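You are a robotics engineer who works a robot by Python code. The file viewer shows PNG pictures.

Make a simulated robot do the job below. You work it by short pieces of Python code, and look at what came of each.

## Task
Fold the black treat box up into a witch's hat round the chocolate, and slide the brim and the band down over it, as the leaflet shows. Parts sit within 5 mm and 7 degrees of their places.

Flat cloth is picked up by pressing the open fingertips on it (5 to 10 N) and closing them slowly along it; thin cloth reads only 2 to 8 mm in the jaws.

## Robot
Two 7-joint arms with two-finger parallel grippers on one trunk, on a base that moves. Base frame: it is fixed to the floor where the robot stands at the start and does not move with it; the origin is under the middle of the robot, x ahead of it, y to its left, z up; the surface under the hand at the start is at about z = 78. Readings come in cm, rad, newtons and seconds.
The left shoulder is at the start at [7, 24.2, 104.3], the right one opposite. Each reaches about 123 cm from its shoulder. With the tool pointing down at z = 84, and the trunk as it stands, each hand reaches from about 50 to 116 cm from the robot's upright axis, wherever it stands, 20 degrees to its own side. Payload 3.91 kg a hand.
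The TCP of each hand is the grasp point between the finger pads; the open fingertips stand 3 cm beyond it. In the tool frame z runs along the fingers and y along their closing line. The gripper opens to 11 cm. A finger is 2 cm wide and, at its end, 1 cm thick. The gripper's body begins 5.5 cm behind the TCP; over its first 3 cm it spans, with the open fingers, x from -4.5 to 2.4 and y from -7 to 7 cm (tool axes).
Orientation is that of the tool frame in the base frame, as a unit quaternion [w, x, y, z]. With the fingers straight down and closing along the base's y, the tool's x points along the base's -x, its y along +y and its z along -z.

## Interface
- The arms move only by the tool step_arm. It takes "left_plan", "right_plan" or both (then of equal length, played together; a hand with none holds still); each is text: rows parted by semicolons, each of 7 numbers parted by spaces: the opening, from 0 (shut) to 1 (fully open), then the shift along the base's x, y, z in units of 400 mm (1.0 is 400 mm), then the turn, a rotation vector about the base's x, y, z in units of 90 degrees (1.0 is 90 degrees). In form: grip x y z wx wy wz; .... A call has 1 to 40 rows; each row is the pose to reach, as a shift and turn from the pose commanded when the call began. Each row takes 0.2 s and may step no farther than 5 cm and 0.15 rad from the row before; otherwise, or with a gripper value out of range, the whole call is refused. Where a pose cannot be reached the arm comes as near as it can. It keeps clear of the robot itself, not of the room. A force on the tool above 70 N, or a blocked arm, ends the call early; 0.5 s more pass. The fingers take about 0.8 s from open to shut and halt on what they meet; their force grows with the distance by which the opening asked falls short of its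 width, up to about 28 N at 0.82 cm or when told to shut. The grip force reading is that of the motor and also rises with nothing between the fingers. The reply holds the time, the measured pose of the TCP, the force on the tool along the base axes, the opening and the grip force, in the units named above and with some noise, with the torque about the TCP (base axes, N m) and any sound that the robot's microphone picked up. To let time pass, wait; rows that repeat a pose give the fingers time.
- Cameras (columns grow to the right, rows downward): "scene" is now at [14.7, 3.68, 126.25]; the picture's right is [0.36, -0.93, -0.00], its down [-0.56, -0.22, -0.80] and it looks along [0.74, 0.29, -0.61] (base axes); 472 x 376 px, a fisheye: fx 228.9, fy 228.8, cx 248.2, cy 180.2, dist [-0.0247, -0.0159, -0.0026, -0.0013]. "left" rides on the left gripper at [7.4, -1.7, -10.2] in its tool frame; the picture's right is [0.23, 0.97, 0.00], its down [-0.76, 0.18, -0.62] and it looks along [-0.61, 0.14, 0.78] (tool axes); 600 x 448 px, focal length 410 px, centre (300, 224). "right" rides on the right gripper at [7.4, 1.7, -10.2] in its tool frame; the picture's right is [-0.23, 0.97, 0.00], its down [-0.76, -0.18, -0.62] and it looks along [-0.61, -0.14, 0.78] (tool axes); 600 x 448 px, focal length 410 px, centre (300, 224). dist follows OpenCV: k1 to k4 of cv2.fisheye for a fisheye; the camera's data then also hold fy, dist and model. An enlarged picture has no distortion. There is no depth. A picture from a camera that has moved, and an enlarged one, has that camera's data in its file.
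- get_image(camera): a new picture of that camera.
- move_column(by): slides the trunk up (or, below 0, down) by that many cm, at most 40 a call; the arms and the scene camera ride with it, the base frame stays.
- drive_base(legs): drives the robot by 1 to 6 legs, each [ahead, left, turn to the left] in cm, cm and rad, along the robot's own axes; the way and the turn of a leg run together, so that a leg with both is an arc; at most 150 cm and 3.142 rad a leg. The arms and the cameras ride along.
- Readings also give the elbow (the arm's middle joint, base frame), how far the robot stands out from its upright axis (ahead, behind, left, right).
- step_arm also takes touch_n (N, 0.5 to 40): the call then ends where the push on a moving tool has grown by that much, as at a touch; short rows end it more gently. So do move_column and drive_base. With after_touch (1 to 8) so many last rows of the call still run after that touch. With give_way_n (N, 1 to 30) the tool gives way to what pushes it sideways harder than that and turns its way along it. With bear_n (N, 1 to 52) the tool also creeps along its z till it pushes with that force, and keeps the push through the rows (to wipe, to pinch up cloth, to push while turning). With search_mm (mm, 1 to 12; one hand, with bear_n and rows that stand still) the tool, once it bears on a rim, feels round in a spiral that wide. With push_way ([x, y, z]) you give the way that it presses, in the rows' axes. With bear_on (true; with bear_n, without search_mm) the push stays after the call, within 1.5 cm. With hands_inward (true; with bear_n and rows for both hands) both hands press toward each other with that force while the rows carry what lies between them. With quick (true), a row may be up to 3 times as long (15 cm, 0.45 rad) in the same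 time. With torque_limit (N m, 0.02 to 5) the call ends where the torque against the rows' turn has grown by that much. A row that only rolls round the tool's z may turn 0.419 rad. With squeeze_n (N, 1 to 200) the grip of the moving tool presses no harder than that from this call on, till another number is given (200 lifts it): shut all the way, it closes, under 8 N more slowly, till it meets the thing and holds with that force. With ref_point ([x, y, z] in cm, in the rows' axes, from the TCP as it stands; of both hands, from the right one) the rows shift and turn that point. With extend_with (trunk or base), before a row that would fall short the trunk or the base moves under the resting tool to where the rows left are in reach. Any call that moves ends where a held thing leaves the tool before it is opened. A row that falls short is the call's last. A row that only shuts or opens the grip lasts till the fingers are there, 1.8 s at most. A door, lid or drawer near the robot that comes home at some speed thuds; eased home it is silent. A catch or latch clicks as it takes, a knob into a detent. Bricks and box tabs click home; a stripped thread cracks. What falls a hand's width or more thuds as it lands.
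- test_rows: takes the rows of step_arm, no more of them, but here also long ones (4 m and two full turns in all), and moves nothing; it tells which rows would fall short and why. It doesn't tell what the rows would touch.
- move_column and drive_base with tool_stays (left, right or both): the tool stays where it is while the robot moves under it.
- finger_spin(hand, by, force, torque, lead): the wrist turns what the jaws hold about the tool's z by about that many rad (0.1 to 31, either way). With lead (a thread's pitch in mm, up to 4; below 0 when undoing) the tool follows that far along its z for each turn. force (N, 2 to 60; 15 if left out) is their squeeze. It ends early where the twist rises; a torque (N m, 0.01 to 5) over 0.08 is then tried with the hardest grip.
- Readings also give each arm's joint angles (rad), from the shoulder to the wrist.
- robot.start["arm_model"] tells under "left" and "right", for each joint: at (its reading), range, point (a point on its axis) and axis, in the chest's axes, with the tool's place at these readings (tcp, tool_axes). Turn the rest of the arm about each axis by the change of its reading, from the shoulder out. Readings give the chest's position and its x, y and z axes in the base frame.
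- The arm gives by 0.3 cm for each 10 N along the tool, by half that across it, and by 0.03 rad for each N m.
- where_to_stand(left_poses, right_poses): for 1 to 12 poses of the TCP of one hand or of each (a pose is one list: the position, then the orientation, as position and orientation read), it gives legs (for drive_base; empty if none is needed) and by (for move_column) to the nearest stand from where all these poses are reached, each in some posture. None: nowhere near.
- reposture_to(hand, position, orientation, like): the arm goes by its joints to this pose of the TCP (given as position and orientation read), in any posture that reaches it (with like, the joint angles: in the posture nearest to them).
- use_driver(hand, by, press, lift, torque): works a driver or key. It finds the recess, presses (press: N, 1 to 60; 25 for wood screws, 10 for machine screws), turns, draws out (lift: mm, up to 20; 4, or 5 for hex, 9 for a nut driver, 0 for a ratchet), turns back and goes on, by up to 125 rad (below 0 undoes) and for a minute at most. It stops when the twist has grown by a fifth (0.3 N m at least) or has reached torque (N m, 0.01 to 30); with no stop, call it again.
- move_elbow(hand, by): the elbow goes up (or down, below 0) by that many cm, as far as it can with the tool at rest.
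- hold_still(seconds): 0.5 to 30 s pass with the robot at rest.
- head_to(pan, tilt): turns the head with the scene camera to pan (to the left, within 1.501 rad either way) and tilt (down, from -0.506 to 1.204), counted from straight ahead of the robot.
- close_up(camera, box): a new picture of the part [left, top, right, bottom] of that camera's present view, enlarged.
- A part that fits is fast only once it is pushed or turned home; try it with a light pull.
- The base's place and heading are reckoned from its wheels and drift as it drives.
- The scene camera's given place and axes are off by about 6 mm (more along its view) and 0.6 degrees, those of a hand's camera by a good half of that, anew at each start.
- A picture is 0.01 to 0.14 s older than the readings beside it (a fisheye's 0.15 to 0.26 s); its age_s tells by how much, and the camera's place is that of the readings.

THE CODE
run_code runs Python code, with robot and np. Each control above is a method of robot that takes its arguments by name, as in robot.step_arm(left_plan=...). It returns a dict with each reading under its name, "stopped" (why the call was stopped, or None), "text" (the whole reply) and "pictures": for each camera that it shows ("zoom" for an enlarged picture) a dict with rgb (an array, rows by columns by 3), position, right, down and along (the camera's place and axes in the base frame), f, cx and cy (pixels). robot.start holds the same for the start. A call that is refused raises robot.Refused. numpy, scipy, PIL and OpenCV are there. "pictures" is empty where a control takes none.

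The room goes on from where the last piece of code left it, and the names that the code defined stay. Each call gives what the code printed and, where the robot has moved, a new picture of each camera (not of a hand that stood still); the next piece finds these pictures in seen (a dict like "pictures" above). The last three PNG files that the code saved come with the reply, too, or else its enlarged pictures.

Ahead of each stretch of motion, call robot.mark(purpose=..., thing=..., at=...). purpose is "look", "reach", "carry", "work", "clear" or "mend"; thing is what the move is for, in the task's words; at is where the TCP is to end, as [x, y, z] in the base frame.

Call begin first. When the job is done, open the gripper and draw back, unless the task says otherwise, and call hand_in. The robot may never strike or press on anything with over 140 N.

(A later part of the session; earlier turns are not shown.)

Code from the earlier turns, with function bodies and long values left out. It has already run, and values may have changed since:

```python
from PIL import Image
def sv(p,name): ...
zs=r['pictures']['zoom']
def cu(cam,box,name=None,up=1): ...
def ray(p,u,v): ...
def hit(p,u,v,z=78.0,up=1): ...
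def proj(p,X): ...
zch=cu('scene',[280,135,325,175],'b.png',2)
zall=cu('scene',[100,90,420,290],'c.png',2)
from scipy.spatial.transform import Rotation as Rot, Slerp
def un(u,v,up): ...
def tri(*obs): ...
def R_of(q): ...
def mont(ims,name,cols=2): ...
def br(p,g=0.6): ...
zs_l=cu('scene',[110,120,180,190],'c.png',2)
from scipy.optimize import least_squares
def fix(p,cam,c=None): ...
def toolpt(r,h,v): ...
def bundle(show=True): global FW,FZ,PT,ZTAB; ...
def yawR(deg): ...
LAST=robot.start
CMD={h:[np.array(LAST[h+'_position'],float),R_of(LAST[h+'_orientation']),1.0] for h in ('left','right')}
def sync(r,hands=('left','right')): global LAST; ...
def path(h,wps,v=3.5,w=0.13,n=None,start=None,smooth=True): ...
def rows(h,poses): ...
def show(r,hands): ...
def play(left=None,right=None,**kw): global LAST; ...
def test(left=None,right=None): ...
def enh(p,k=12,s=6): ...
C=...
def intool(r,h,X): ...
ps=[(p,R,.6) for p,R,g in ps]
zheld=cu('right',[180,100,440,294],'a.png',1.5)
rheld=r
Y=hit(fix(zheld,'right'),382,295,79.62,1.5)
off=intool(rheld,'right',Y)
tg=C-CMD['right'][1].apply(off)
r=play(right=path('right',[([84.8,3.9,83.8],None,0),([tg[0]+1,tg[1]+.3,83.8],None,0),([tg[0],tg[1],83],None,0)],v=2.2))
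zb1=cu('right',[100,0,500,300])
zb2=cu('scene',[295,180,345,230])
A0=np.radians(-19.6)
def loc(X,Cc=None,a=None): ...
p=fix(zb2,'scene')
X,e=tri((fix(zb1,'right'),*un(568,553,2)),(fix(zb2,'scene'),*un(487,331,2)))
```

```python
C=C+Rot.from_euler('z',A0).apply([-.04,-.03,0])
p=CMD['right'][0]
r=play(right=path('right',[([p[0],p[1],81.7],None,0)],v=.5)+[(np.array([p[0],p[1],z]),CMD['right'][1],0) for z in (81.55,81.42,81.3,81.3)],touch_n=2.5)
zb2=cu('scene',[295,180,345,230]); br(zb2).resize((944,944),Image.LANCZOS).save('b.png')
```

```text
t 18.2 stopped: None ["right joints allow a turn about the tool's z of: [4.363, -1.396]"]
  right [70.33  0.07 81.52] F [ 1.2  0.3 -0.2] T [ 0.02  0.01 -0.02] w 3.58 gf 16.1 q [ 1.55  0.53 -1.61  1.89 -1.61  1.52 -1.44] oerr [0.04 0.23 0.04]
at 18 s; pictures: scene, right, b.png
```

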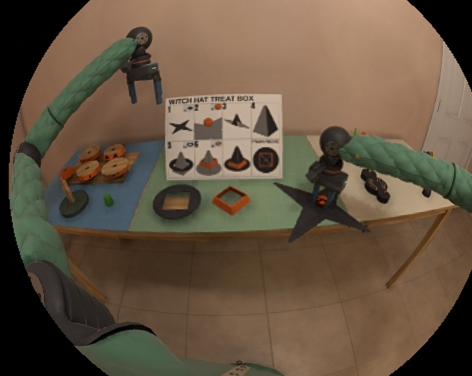

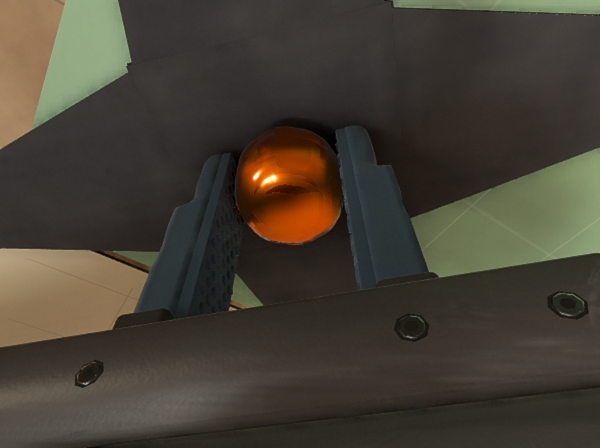

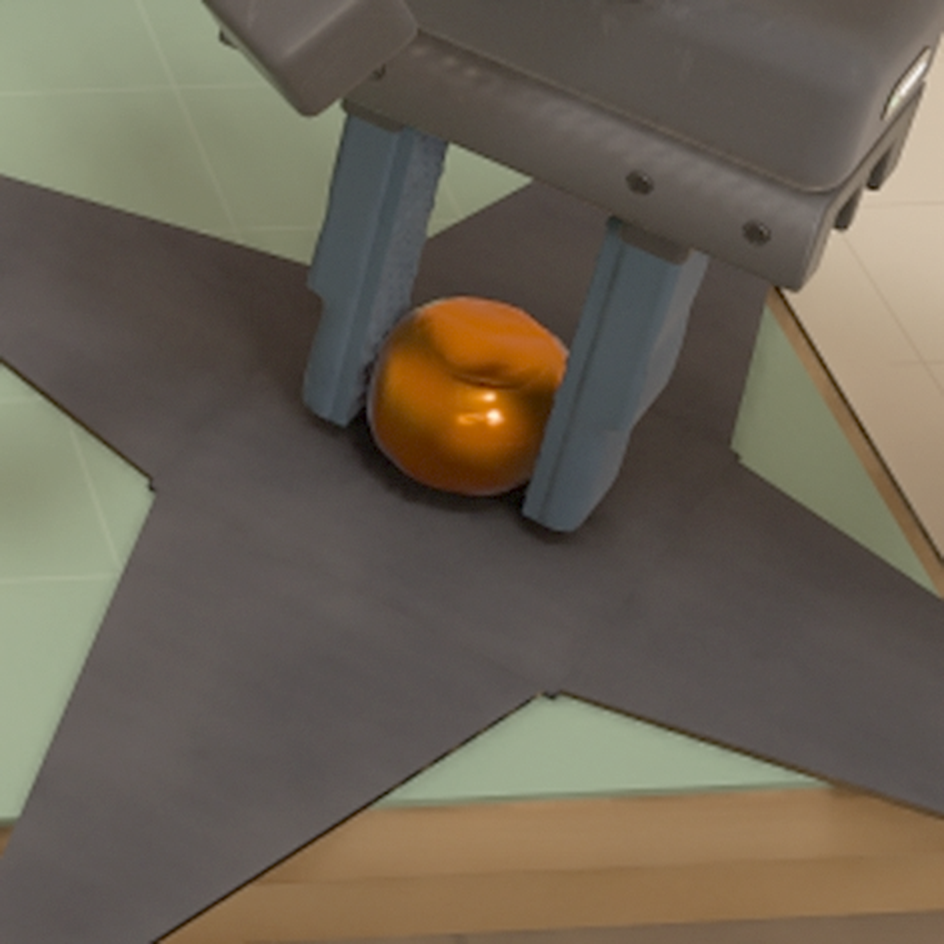

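```python
def U(a): return np.array([np.cos(a),np.sin(a),0.])
Z=np.array([0,0,1.])
p=CMD['right'][0]+[-.17,-.07,-.05]; Rr=CMD['right'][1]
robot.mark(purpose='clear',thing='chocolate',at=[p[0],p[1],85.5])
r=play(right=[(p,Rr,0),(p,Rr,.42),(p,Rr,.5),(p+[0,0,1.5],Rr,.5),(p+[0.3,-.1,3.8],Rr,.5)])
pF=C+U(A0)*16.5
robot.mark(purpose='reach',thing='far flap of the treat box',at=[pF[0],pF[1],81])
r=play(right=path('right',[([pF[0]-2,pF[1]+.7,84.5],Rr,.36),([pF[0],pF[1],82],Rr,.33)],v=2.5))
zb1=cu('right',[100,0,500,300]); br(zb1).resize((1200,896),Image.LANCZOS).save('a.png')
zb2=cu('scene',[295,165,360,230]); br(zb2).resize((944,944),Image.LANCZOS).save('b.png')
print(loc(r['right_position']))
```

```text
t 20.0 stopped: None ["right joints allow a turn about the tool's z of: [4.363, -1.396]"]
  right [70.32 -0.1  85.23] F [-0.3  0.1  0. ] T [ 0.    0.03 -0.01] w 5.47 gf 0.1 q [ 1.58  0.53 -1.58  1.89 -1.57  1.56 -1.44] oerr [-0.07  0.25  0.15]
t 22.3 stopped: None ["right joints allow a turn about the tool's z of: [4.712, -1.222]"]
  right [85.88 -5.33 82.11] F [ 1.5 -0.2 -0.8] T [ 0.06 -0.04  0.  ] w 3.59 gf 0.1 q [ 1.56  0.5  -1.6   1.53 -1.58  1.53 -1.76] oerr [-0.21  0.15  0.15]
[16.68  0.19  3.9 ]
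at 22 s; pictures: scene, right, a.png, b.png
```

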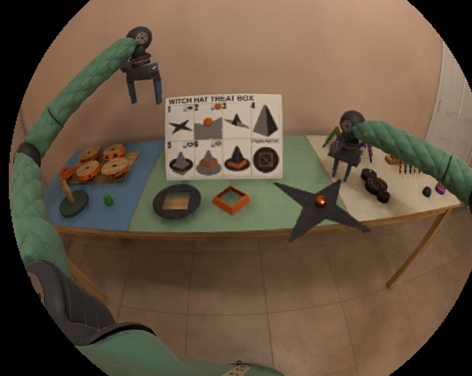

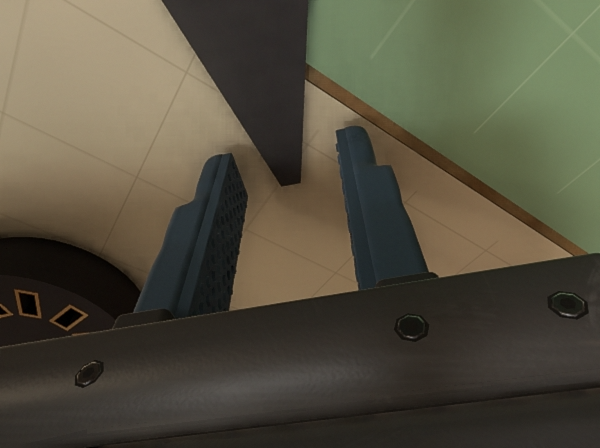

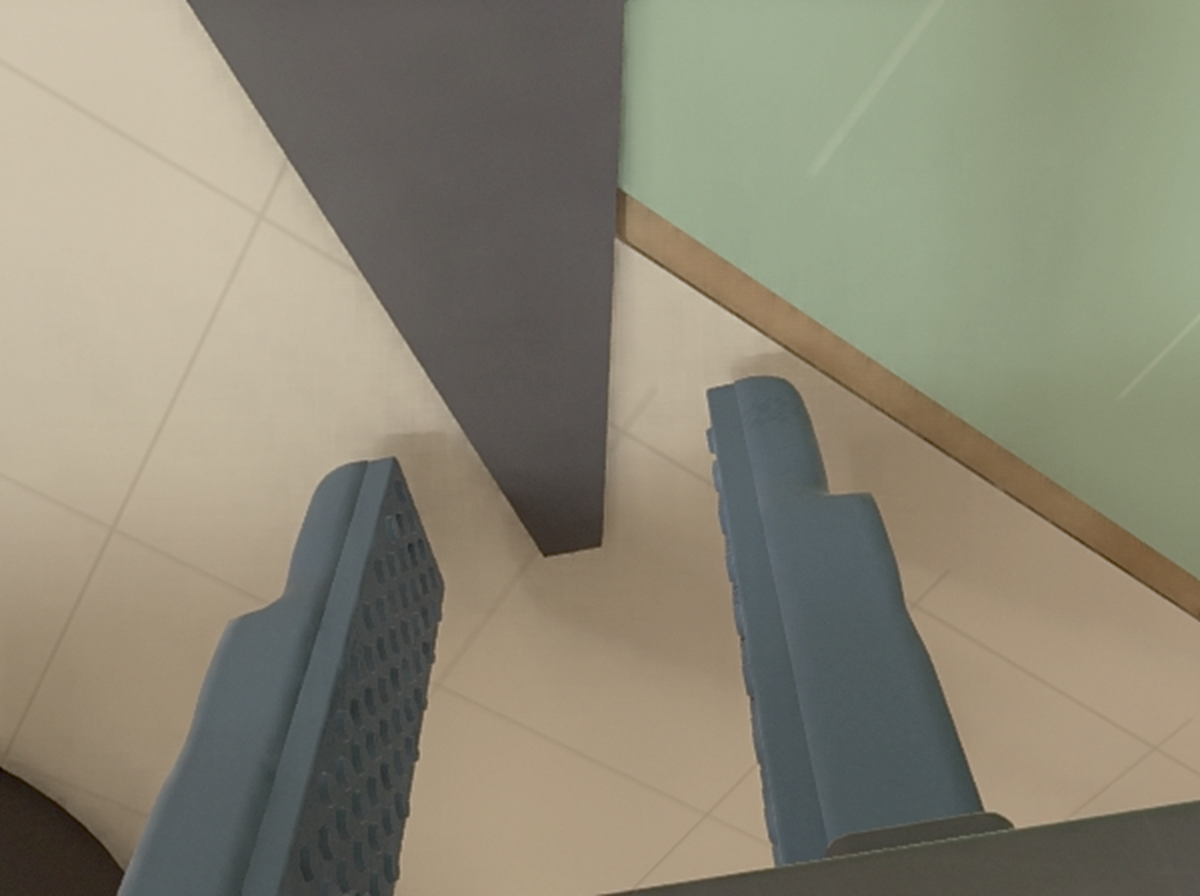

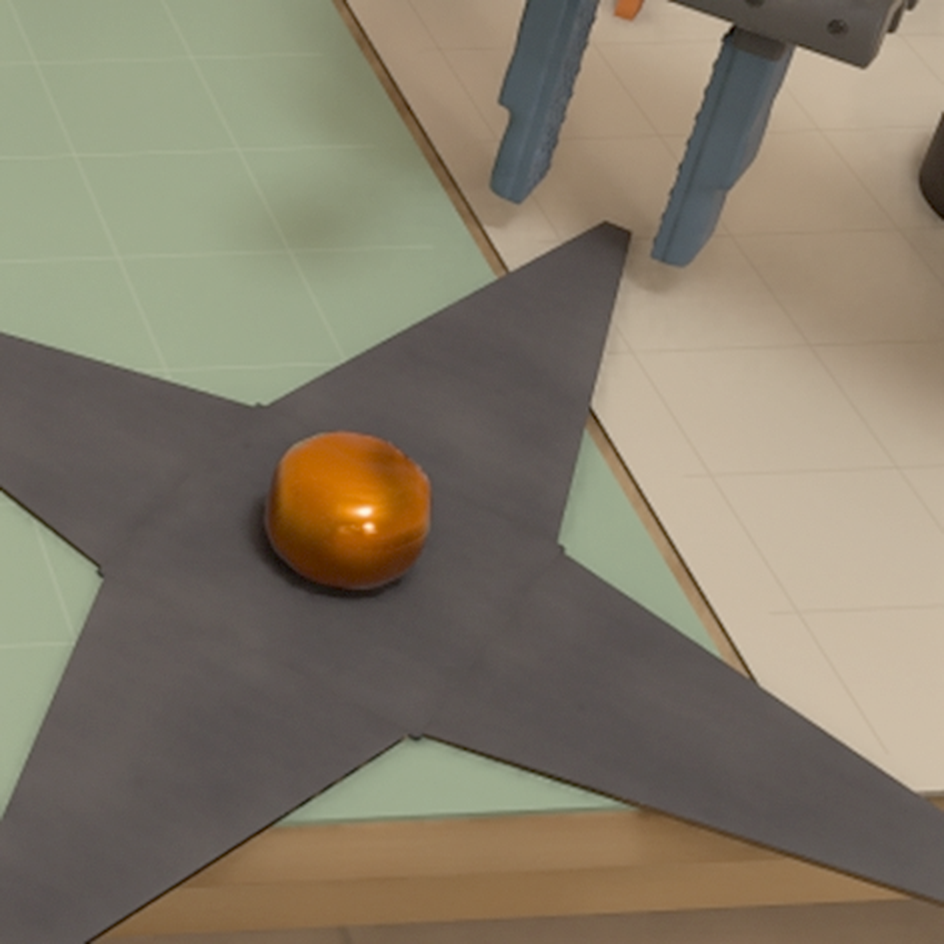

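```python
p=fix(zb1,'right')
f1,f2=[hit(p,*uv,ZTAB+.17,2) for uv in [(546,557),(602,546)]]; print(loc(f1),loc(f2),intool(r,'right',(f1+f2)/2))
print('choc',loc(hit(fix(zb2,'scene'),348,510,79.79,2)))
dy=intool(r,'right',(f1+f2)/2)[1]
p0=CMD['right'][0]+Rr.apply([0.15,dy,0])
r=play(right=[(p0-[0,0,d],Rr,.31) for d in (.4,.75,.9,1.0,1.1,1.2,1.3,1.4,1.5,1.6,1.7)],touch_n=2.5)
```

```text
[18.03 -0.52  0.  ] [18.03  0.25  0.  ] [-1.36 -0.31  3.9 ]
choc [0.14 0.   1.58]
t 24.3 stopped: stopped in row 7 (right hand): the force on the tool changed by as much as was asked; the commanded pose now lies on the row's line, as far along as the tool got ["right joints allow a turn about the tool's z of: [4.712, -1.222]", "stopped in row 7 (right hand): the force on the tool changed by as much as was asked; the commanded pose now lies on the row's line, as far along as the tool got"]
  right [85.55 -5.58 81.05] F [-1.2 -0.3  2. ] T [ 0.01 -0.07 -0.01] w 3.58 gf 0.0 q [ 1.55  0.5  -1.61  1.54 -1.59  1.52 -1.76] oerr [-0.09  0.13  0.15]
at 24 s; pictures: scene, right
```

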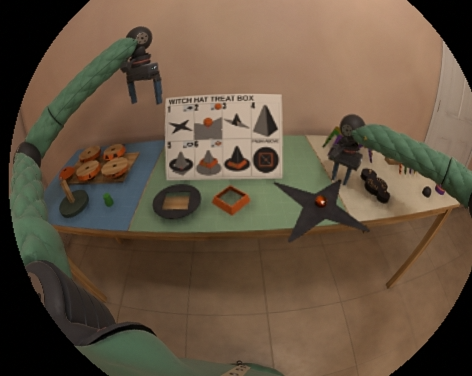

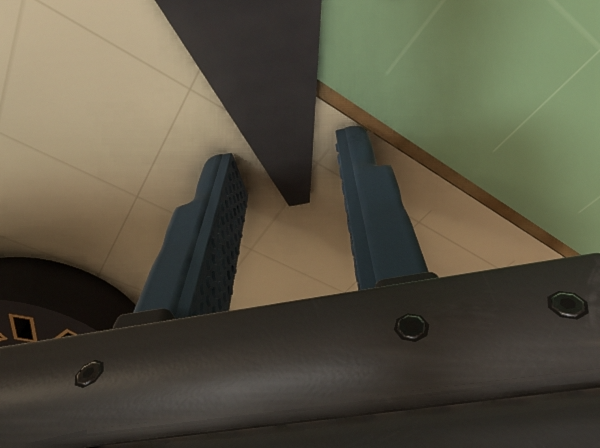

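```python
p0,Rr,_=CMD['right']
r=play(right=[(p0,Rr,g) for g in (.27,.23,.19,.16,.125,.125)],squeeze_n=15)
zb1=cu('right',[200,100,400,250]); br(zb1).resize((1200,896),Image.LANCZOS).save('a.png')
```

```text
t 26.0 stopped: None ["right joints allow a turn about the tool's z of: [4.712, -1.222]"]
  right [85.58 -5.59 81.09] F [-0.2 -0.3 -0.6] T [ 0.01 -0.02  0.02] w 1.51 gf 3.6 q [ 1.55  0.5  -1.61  1.54 -1.6   1.52 -1.76] oerr [-0.11  0.02  0.  ]
at 26 s; pictures: scene, right, a.png
```

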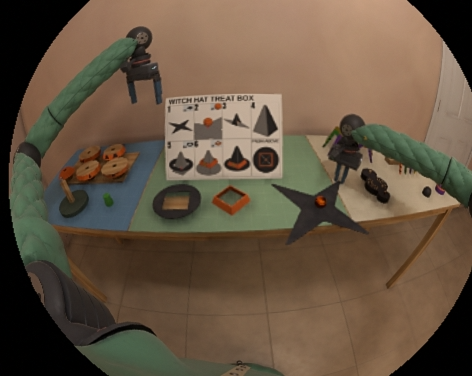

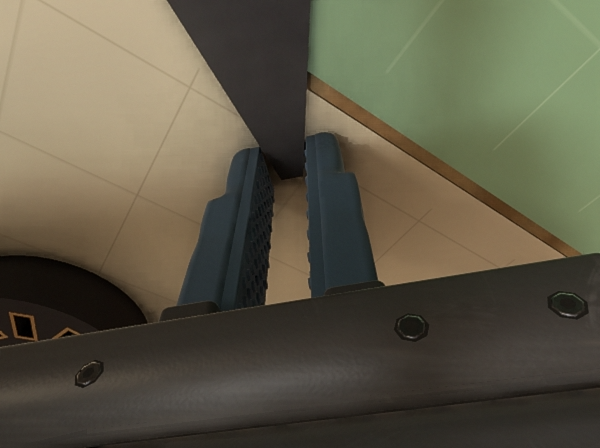

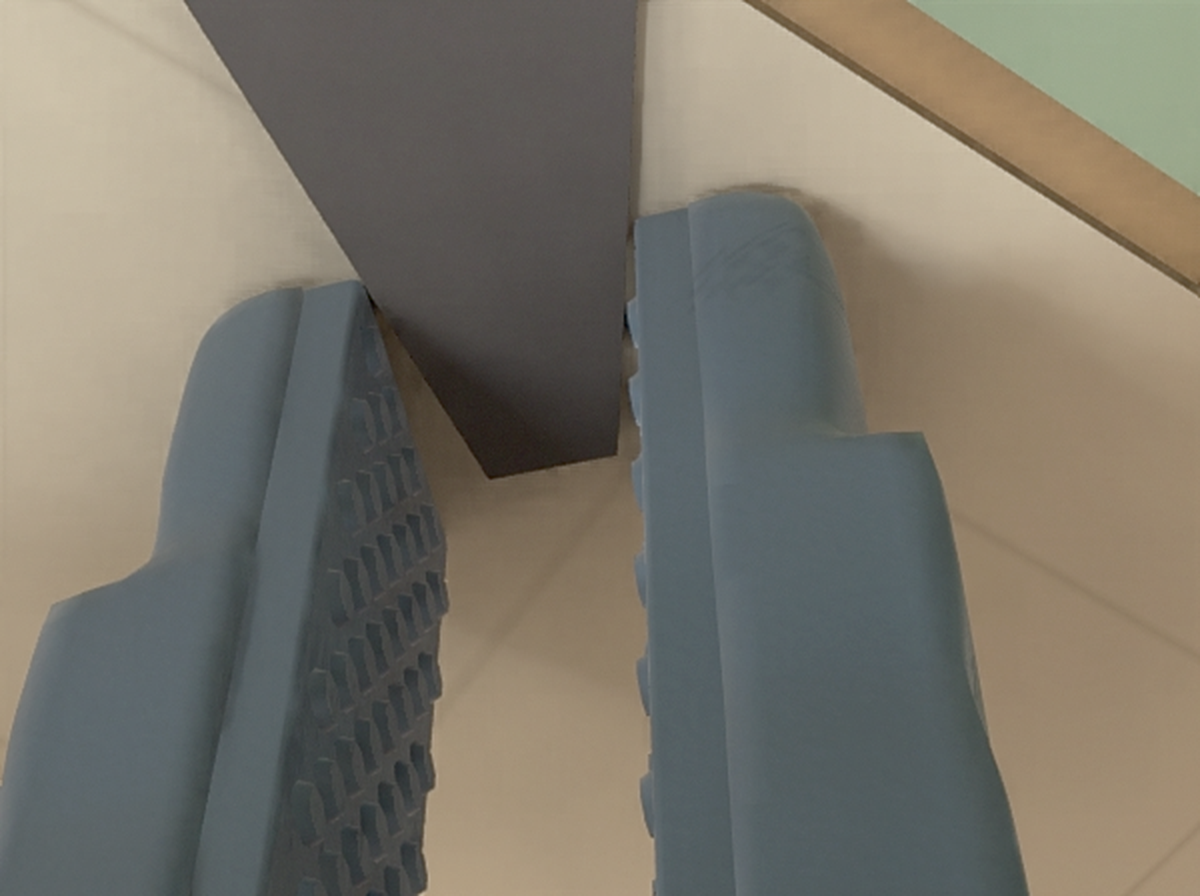

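```python
zb1b=cu('right',[200,100,400,250]); br(zb1b).resize((1200,896),Image.LANCZOS).save('a.png')
zb2=cu('scene',[266,160,376,250]); br(zb2).resize((944,944),Image.LANCZOS).save('b.png')
zb3=cu('scene',[328,168,352,192]); br(zb3).resize((944,944),Image.LANCZOS).save('c.png')
print(robot.get_image(camera='right')['text'])
p=fix(zb1,'right')
f1,f2=[hit(p,*uv,ZTAB+.17,2) for uv in [(490,478),(616,455)]]; print(loc(f1),loc(f2),intool(r,'right',(f1+f2)/2))
```

```text
taken
[17.  -0.6  0. ] [17.01  0.2   0.  ] [-0.53 -0.04  2.88]
at 26 s; pictures: a.png, b.png, c.png
```

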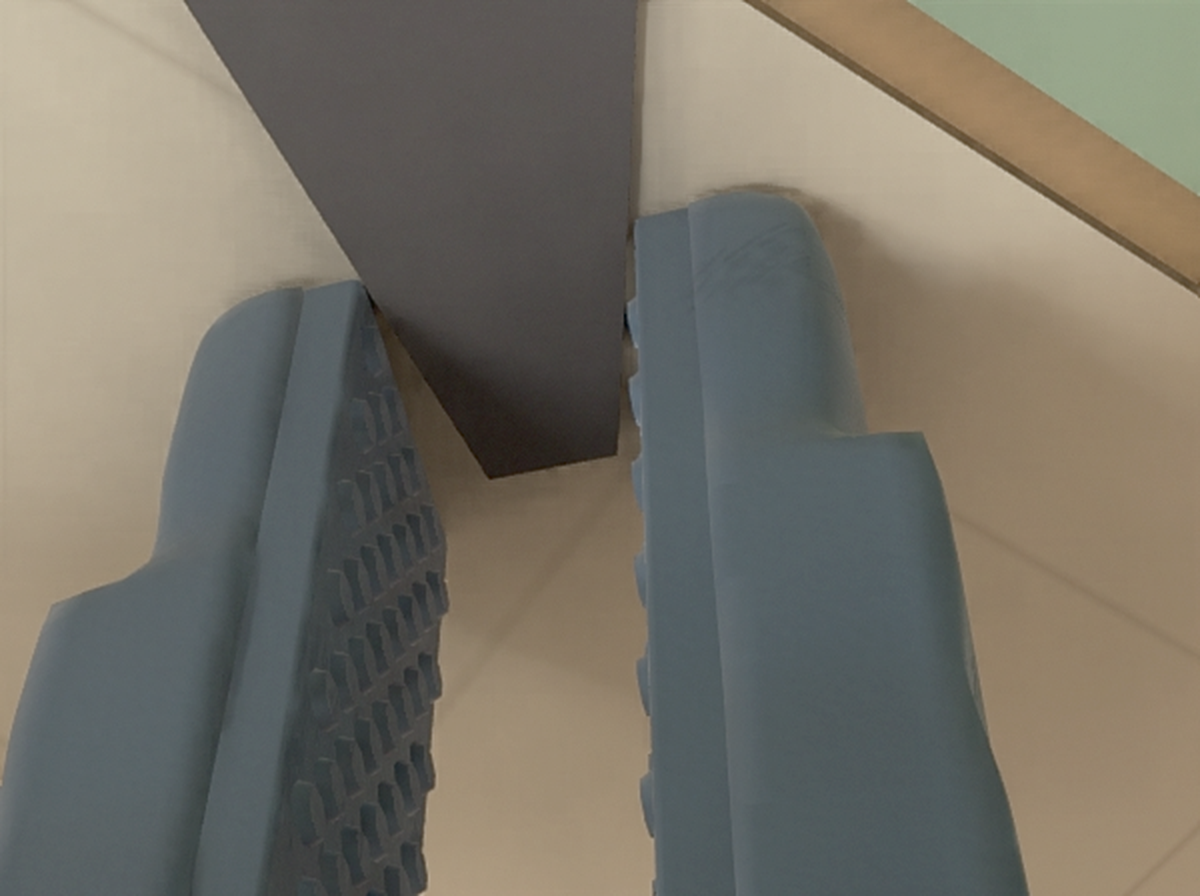

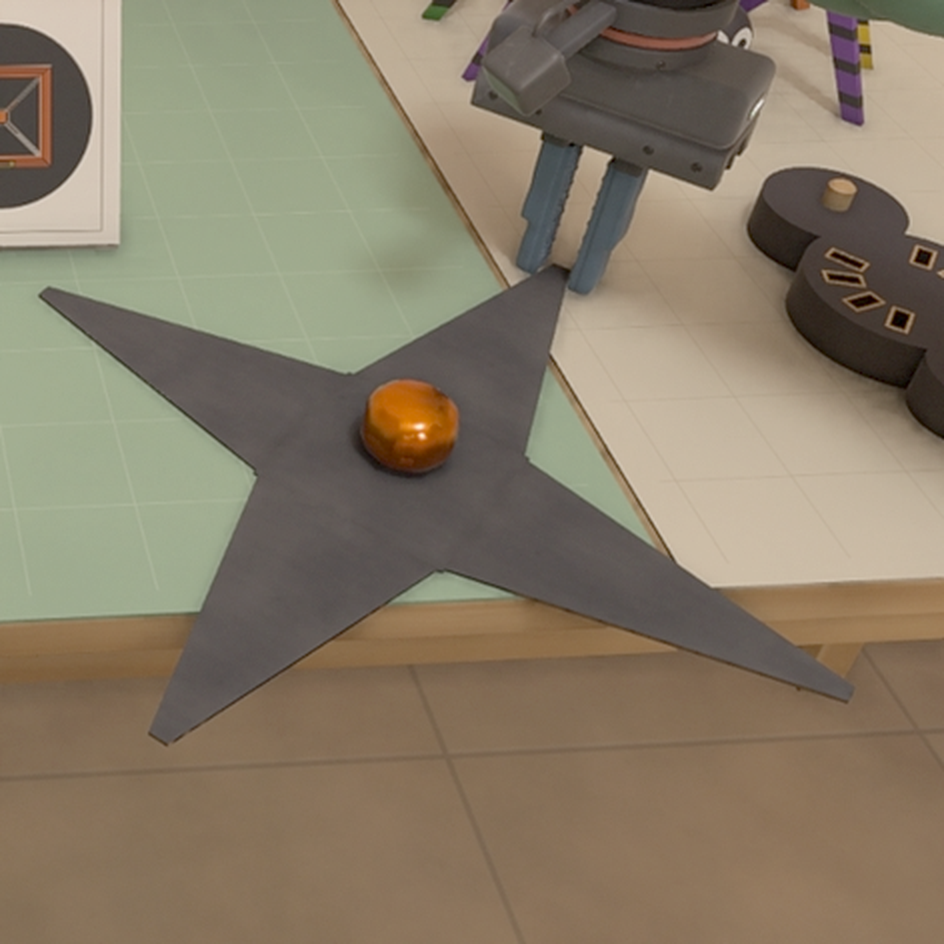

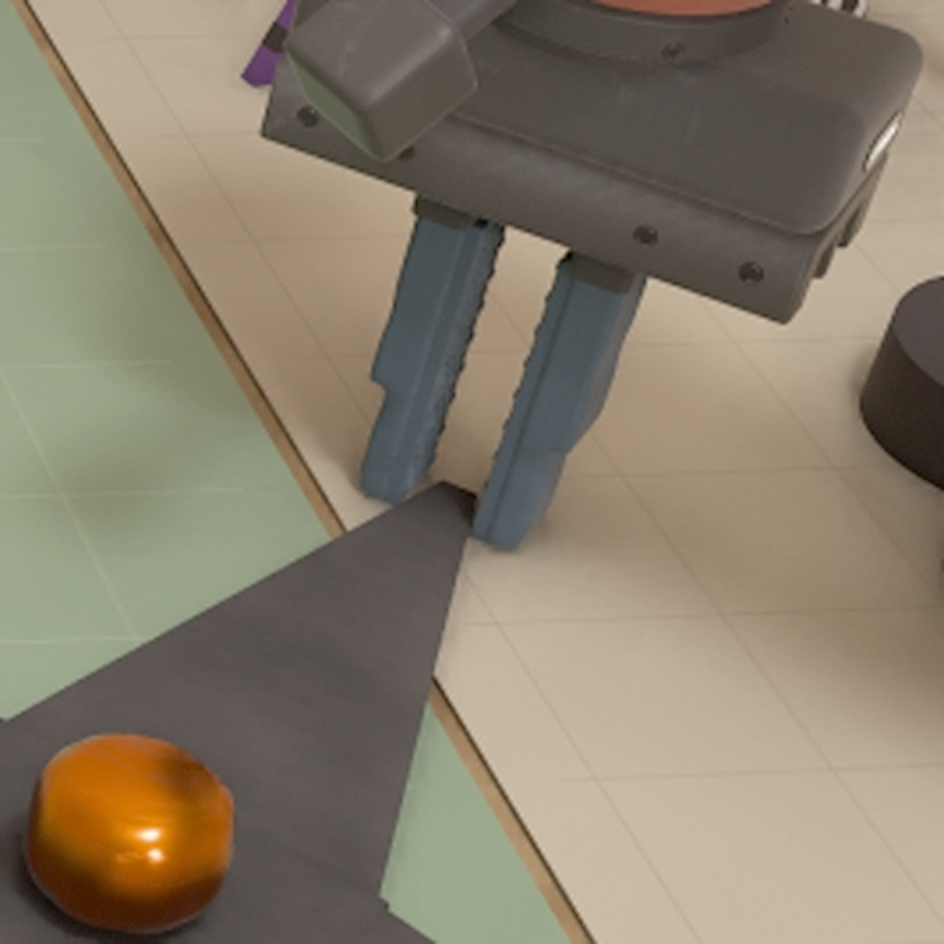

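```python
MOD=dict(F1=(18.2,-.4),F2=(18.2,.4),L1=(.4,18.2),L2=(-.4,18.2),N1=(-18.2,.4),N2=(-18.2,-.4),R1=(-.4,-18.2),R2=(.4,-18.2),cFL=(4.22,4.22),cFR=(4.22,-4.22),cNL=(-4.22,4.22),cNR=(-4.22,-4.22))
def fitbox(pts):
    def f(x): return np.concatenate([(Rot.from_euler('z',x[2]).apply([*MOD[k],0])[:2]+x[:2]-v[:2]) for k,v in pts.items()])
    s=least_squares(f,[C[0],C[1],A0]); print('box',s.x[:2],np.degrees(s.x[2]),'res',abs(s.fun).max()); return np.array([*s.x[:2],ZTAB+.17]),s.x[2]
p=fix(zb2,'scene')
C2,A2=fitbox({k:hit(p,*uv,ZTAB+.17,2) for k,uv in dict(L1=(48,287),L2=(38,295),N1=(149,733),N2=(167,743),R1=(848,700),R2=(854,687),cFL=(347,372),cFR=(529,457),cNR=(442,571),cNL=(253,473)).items()})
print(C,'choc',hit(p,410,426,79.79,2),loc(hit(p,410,426,79.79,2),C2,A2))
```

```text
box [69.01  0.49] -19.695406879981448 res 0.06909449135979884
[70.1   0.08 78.21] choc [69.89  0.15 79.79] [ 0.94 -0.03  1.58]
at 26 s; pictures: none, as the robot has not moved
```

```python
C,A0=C2,A2
uF=U(A0); p0,Rr,g=CMD['right']
rho=loc(LAST['right_position'])[0]-1-4.22; print(rho)
def arc(p0,u,rho,th): t=np.radians(th); return p0+u*rho*(np.cos(t)-1)+Z*rho*np.sin(t)
pF0=p0.copy()
robot.mark(purpose='work',thing='far flap of the treat box',at=list(arc(pF0,uF,rho,50)))
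r=play(right=[(arc(pF0,uF,rho,t),Rr,g) for t in (1.5,4,7,9)])
zb1=cu('right',[100,0,500,300]); br(zb1).resize((1200,896),Image.LANCZOS).save('a.png')
zb2=cu('scene',[266,160,376,250]); br(zb2).resize((944,944),Image.LANCZOS).save('b.png')
```

```text
12.429277114963543
t 27.1 stopped: stopped in row 4 (right hand): the held thing left the tool; the commanded pose is now the measured one ["right joints allow a turn about the tool's z of: [4.712, -1.222]", 'stopped in row 4 (right hand): the held thing left the tool; the commanded pose is now the measured one']
  right [85.29 -5.53 82.75] F [ 0.2  0.  -0.2] T [0.   0.01 0.  ] w 1.38 gf 0.1 q [ 1.56  0.5  -1.59  1.55 -1.58  1.54 -1.76] oerr [ 0.07 -0.25  0.11]
at 27 s; pictures: scene, right, a.png, b.png
```

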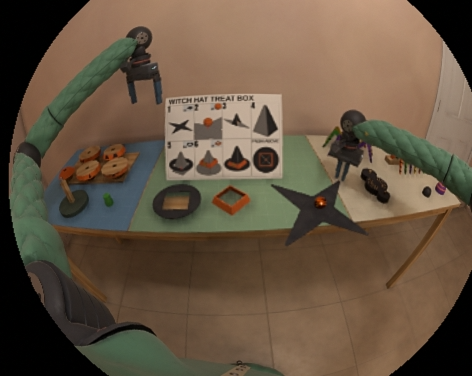

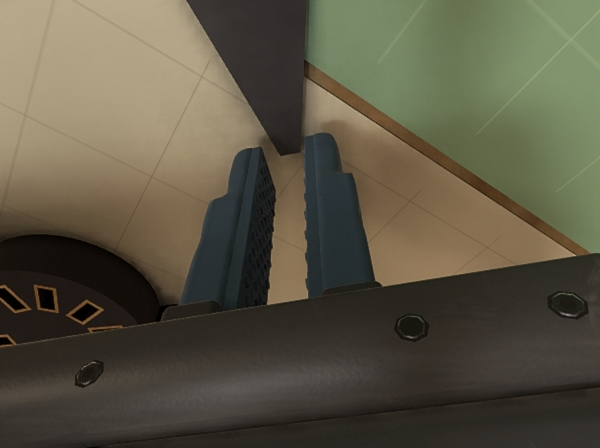

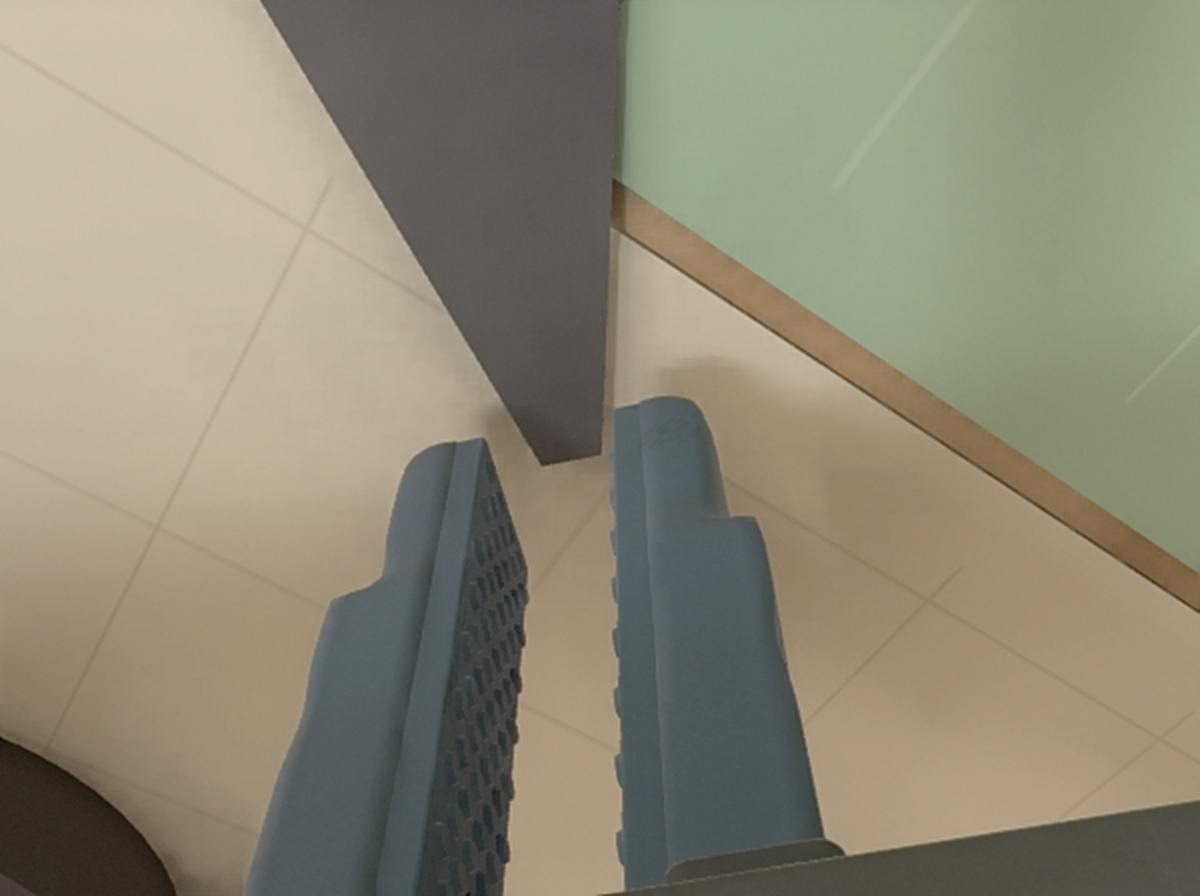

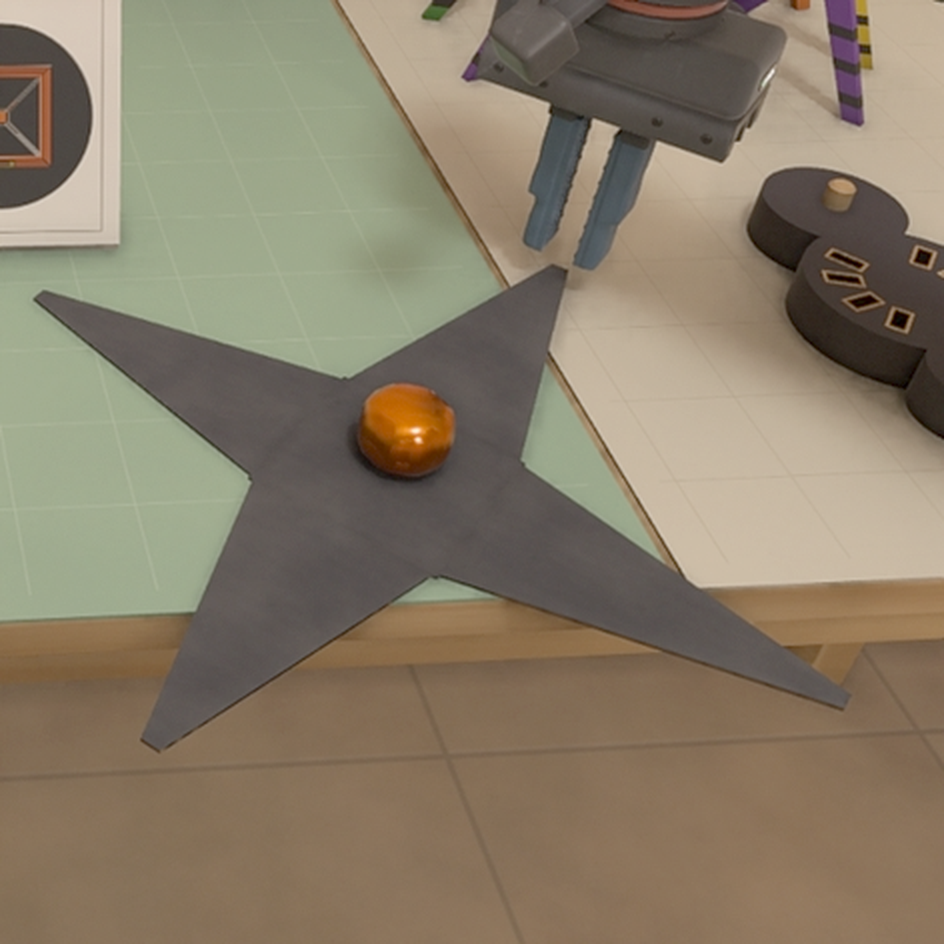

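```python
p=fix(zb2,'scene')
C2,A2=fitbox({k:hit(p,*uv,ZTAB+.17,2) for k,uv in dict(L1=(43,291),L2=(33,299),N1=(141,739),N2=(160,749),R1=(844,708),R2=(851,694),cFL=(342,377),cFR=(525,463),cNR=(437,577),cNL=(247,478)).items()})
print(C,'choc',hit(p,406,430,79.79,2),loc(hit(p,406,430,79.79,2),C2,A2))
C,A0=C2,A2
zb4=cu('scene',[328,168,352,192]); br(zb4).resize((944,944),Image.LANCZOS).save('c.png')
for z in (78.21,78.5,78.8): print(z,loc(hit(fix(zb1,'right'),571,460,z,2)),loc(hit(p,561,268,z,2)))
```

```text
box [68.61  0.64] -19.783439647075898 res 0.11537901216247093
[69.01  0.49 78.21] choc [69.57  0.27 79.79] [ 1.03 -0.02  1.58]
78.21 [18.15 -0.16  0.  ] [18.5  -0.04  0.  ]
78.5 [18.   -0.12  0.29] [18.08 -0.13  0.29]
78.8 [17.84 -0.07  0.59] [17.65 -0.23  0.59]
at 27 s; pictures: c.png
```

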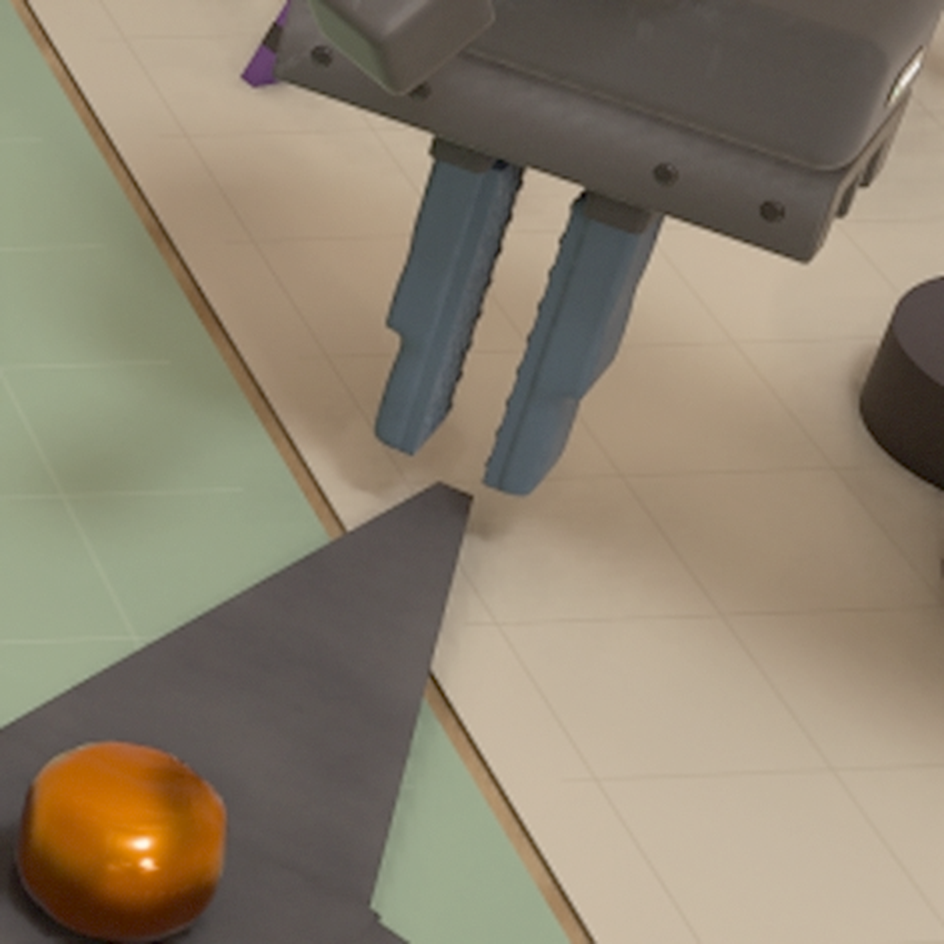

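```python
from scipy.spatial import cKDTree
def boxpts(x,y,z,d=.7):
    g=[np.linspace(a,b,max(2,int(abs(b-a)/d)+1)) for a,b in (x,y,z)]; return np.array(np.meshgrid(*g)).reshape(3,-1).T
def sph(c,r,n=400):
    i=np.arange(n)+.5; ph=np.arccos(1-2*i/n); th=np.pi*(1+5**.5)*i
    return np.array(c)+r*np.c_[np.cos(th)*np.sin(ph),np.sin(th)*np.sin(ph),np.cos(ph)]
def body(h):
    a=np.linspace(0,6.28,40)
    return np.vstack([boxpts((-4.5,2.4),(-7,7),(-11,-5.5)),sph([0,0,-19],5.7),sph([8.2,1.9 if h=='right' else -1.9,-11.5],2.8)]+[np.c_[4.4*np.cos(a),4.4*np.sin(a),z+0*a] for z in (-12,-13,-14.5)])
BODY={h:body(h) for h in ('left','right')}
def cloud(h,pose,fingers=False):
    P=BODY[h]
    if fingers:
        w=pose[2]*5.5
        P=np.vstack([P]+[boxpts((-1,1),(s*w,s*(w+t)),zz,.4) for s in (1,-1) for t,zz in ((1,(1,3)),(1.7,(-5.5,1)))])
    return pose[1].apply(P)+pose[0]
pa=fix(zall,'scene')
LB=hit(fix(zs_l,'scene'),793,768,ZTAB,2); RB=hit(fix(zch,'scene'),135,845,ZTAB,2)
tt=(LB-RB)/np.linalg.norm(LB-RB); up_=PT['x_s1']-LB; up_-=tt*(up_@tt); up_/=np.linalg.norm(up_)
LEAF=np.array([RB+tt*a+up_*b for a in np.arange(0,np.linalg.norm(LB-RB),.6) for b in np.arange(0,30,.6)]); TL=cKDTree(LEAF)
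print(LB,RB,up_)
E1=hit(fix(zs,'scene'),0,336,ZTAB);E2=hit(fix(zs,'scene'),470,316,ZTAB); TT=(E1-E2)/np.linalg.norm(E1-E2); NN=np.array([TT[1],-TT[0],0]); print('edge',E1,NN,(C-E1)@NN)
def dist(a,b): return (b if isinstance(b,cKDTree) else cKDTree(b)).query(a)[0].min()
def lean(R,u,deg): # tool's rear leans toward u
    return Rot.from_rotvec(np.cross(Z,u)*np.radians(deg))*R
uF=U(A0);uL=U(A0+np.pi/2); a0=np.degrees(A0)
RF=yawR(a0); RL=yawR(a0-90)
Rh=lean(RL,uL,25); ph=C+uL*9.5-Rh.apply([1,0,3])
hold=(ph,Rh,.22)
print('hold',ph,'leaf',dist(cloud('left',hold),TL))
def fork(u,R,rho,th,g,sx):
    t=np.radians(th); q=C+u*(4.22+rho*np.cos(t))+Z*(rho*np.sin(t)-.17); return (q-R.apply([sx,0,3]),R,g)
for nm,u,sx in (('F',uF,1),('N',-uF,-1)):
    print(nm,[round(dist(cloud('right',fork(u,RF,10.5,t,.2,sx),True),cloud('left',hold,True)),1) for t in (0,30,60,80,95,110)])
print('L pinch leaf',dist(cloud('left',fork(uL,RL,10.5,0,.3,-1)),TL))
CMD['right'][2]=.125
wait=(ph+uL*5+Z*9,Rh,.22)
pl=path('left',[([62,32,103],lean(yawR(-60),uL,12),.5),wait],v=3.5,w=.13)
print(len(pl),[round(dist(cloud('left',q,True),TL),1) for q in pl])
test(left=pl+[hold])
```

```text
[63.86 54.09 78.04] [79.97 15.01 78.04] [0.43 0.18 0.88]
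edge [54.99 13.75 78.04] [0.91 0.41 0.  ] 7.082019275359457
hold [71.94  9.92 81.35] leaf 4.244994900314321
F [np.float64(4.7), np.float64(5.5), np.float64(4.3), np.float64(5.0), np.float64(5.0), np.float64(4.6)]
N [np.float64(4.4), np.float64(3.8), np.float64(4.2), np.float64(5.0), np.float64(4.8), np.float64(4.6)]
L pinch leaf 2.795205001071673
16 [np.float64(9.4), np.float64(8.7), np.float64(9.3), np.float64(10.2), np.float64(11.3), np.float64(12.5), np.float64(13.6), np.float64(14.6), np.float64(15.0), np.float64(13.8), np.float64(12.2), np.float64(10.7), np.float64(9.3), np.float64(8.0), np.float64(6.8), np.float64(5.5)]
every row is in reach
at 27 s; pictures: scene
```

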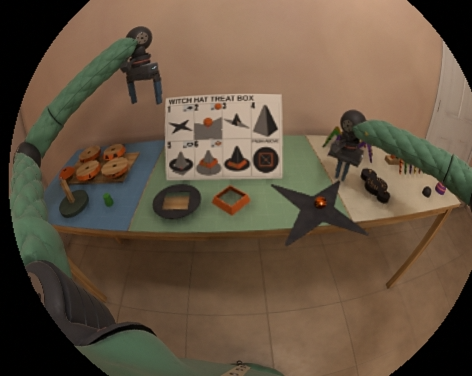

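```python
ch=C+uF*1.0
robot.mark(purpose='mend',thing='chocolate',at=[C[0],C[1],81.5])
ps=path('right',[(C+uF*9+Z*5.8,RF,.55),(C+uF*1.6+Z*4.6,RF,.55),(np.r_[ch[:2],81.55],RF,.5)],v=2.2)
r=play(right=ps+[ps[-1]])
zb1=cu('right',[100,0,500,300]); br(zb1).resize((1200,896),Image.LANCZOS).save('a.png')
print(loc(r['right_position']))
```

```text
t 29.3 stopped: None ["right joints allow a turn about the tool's z of: [4.363, -1.571]"]
  right [69.58  0.49 81.58] F [ 0.2  0.2 -0.8] T [0.   0.03 0.01] w 5.53 gf 0.0 q [ 1.55  0.53 -1.61  1.9  -1.62  1.53 -1.42] oerr [-0.02 -0.11  0.09]
[0.97 0.19 3.37]
at 29 s; pictures: scene, right, a.png
```

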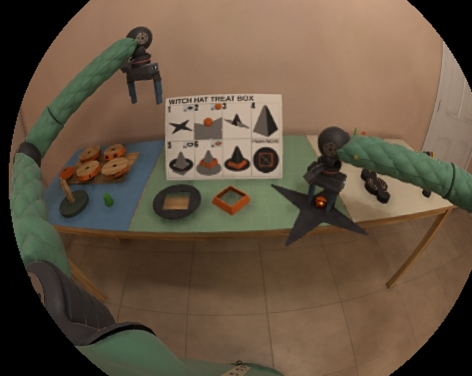

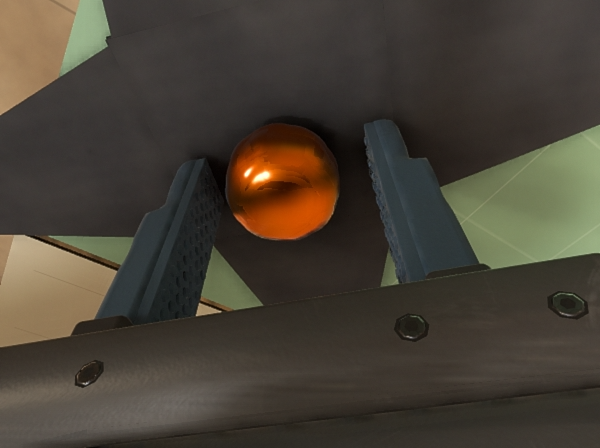

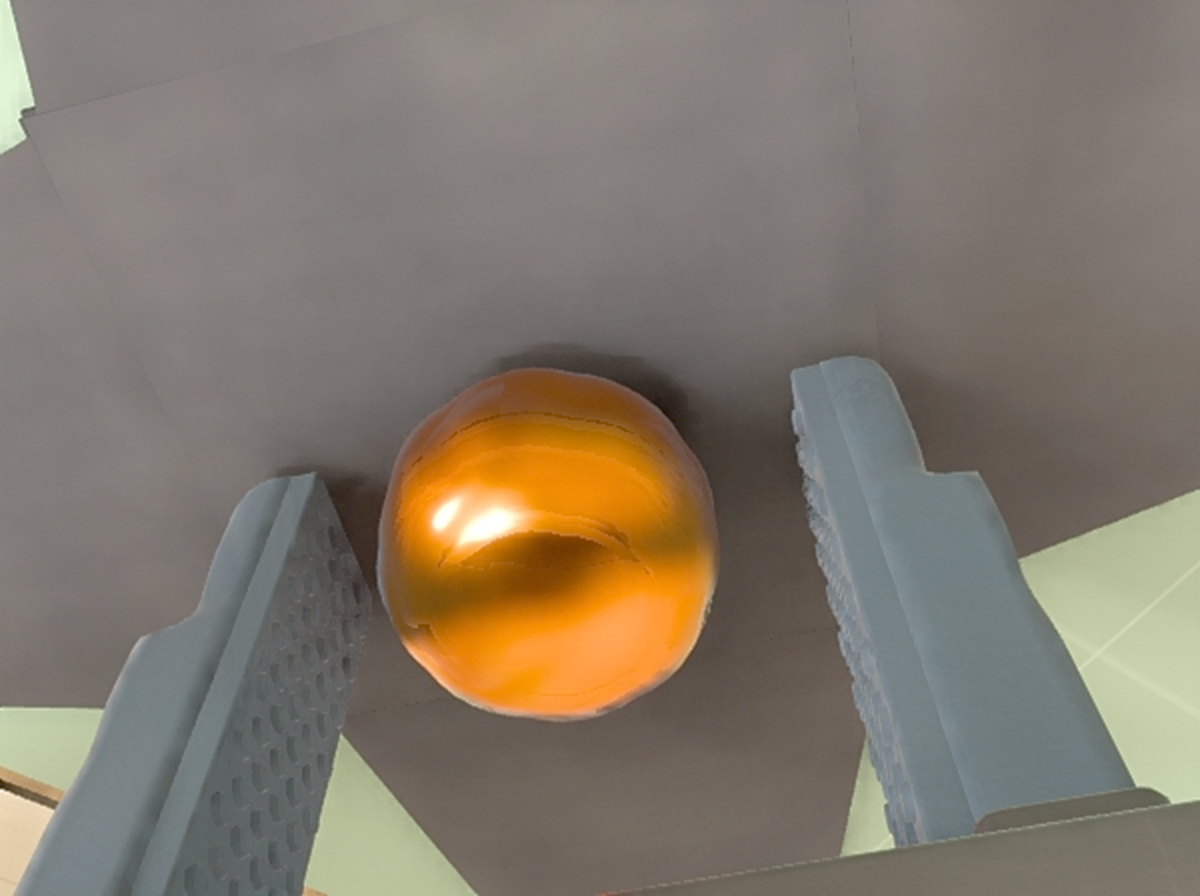

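```python
p=fix(zb1,'right')
cN=loc(hit(p,420,17,78.21,2)); cF=loc(hit(p,400,707,78.21,2)); cL=loc(hit(p,858,130,78.21,2)); cR=loc(hit(p,60,195,78.21,2)); cc=loc(hit(p,548,543,79.79,2))
mid=np.array([(cN[0]+cF[0])/2,(cL[1]+cR[1])/2]); print(cN,cF,cL,cR,cc,mid)
tl=loc(r['right_position']); p0=CMD['right'][0]
dx=mid[0]-cc[0]; dy=mid[1]-tl[1]; print(dx,dy)
assert -1.3<dx<-.7 and abs(dy)<.5
p1=p0+uL*dy; p2=p1+uF*dx
r=play(right=[(p1,RF,.42),(p1,RF,0),(p1+Z*.35+uF*dx*.3,RF,0),(p2+Z*.35,RF,0),(p2-Z*.03,RF,0),(p2-Z*.03,RF,0)],squeeze_n=18)
print(loc(r['right_position']))
zb1=cu('right',[100,0,500,300]); br(zb1).resize((1200,896),Image.LANCZOS).save('a.png')
```

```text
[-4.24 -0.04  0.  ] [ 4.04 -3.07  0.  ] [-2.24  3.99  0.  ] [-3.49 -4.26  0.  ] [ 0.9  -0.05  1.58] [-0.1  -0.14]
-0.9943965688403708 -0.3268411801207492
t 31.3 stopped: None ["right joints allow a turn about the tool's z of: [4.363, -1.571]"]
  right [68.54  0.39 81.72] F [0.1 0.2 0. ] T [-0.02 -0.02  0.  ] w 3.56 gf 15.6 q [ 1.55  0.53 -1.61  1.93 -1.61  1.53 -1.4 ] oerr [-0.3   0.28 -0.03]
[ 0.02 -0.26  3.51]
at 31 s; pictures: scene, right, a.png
```

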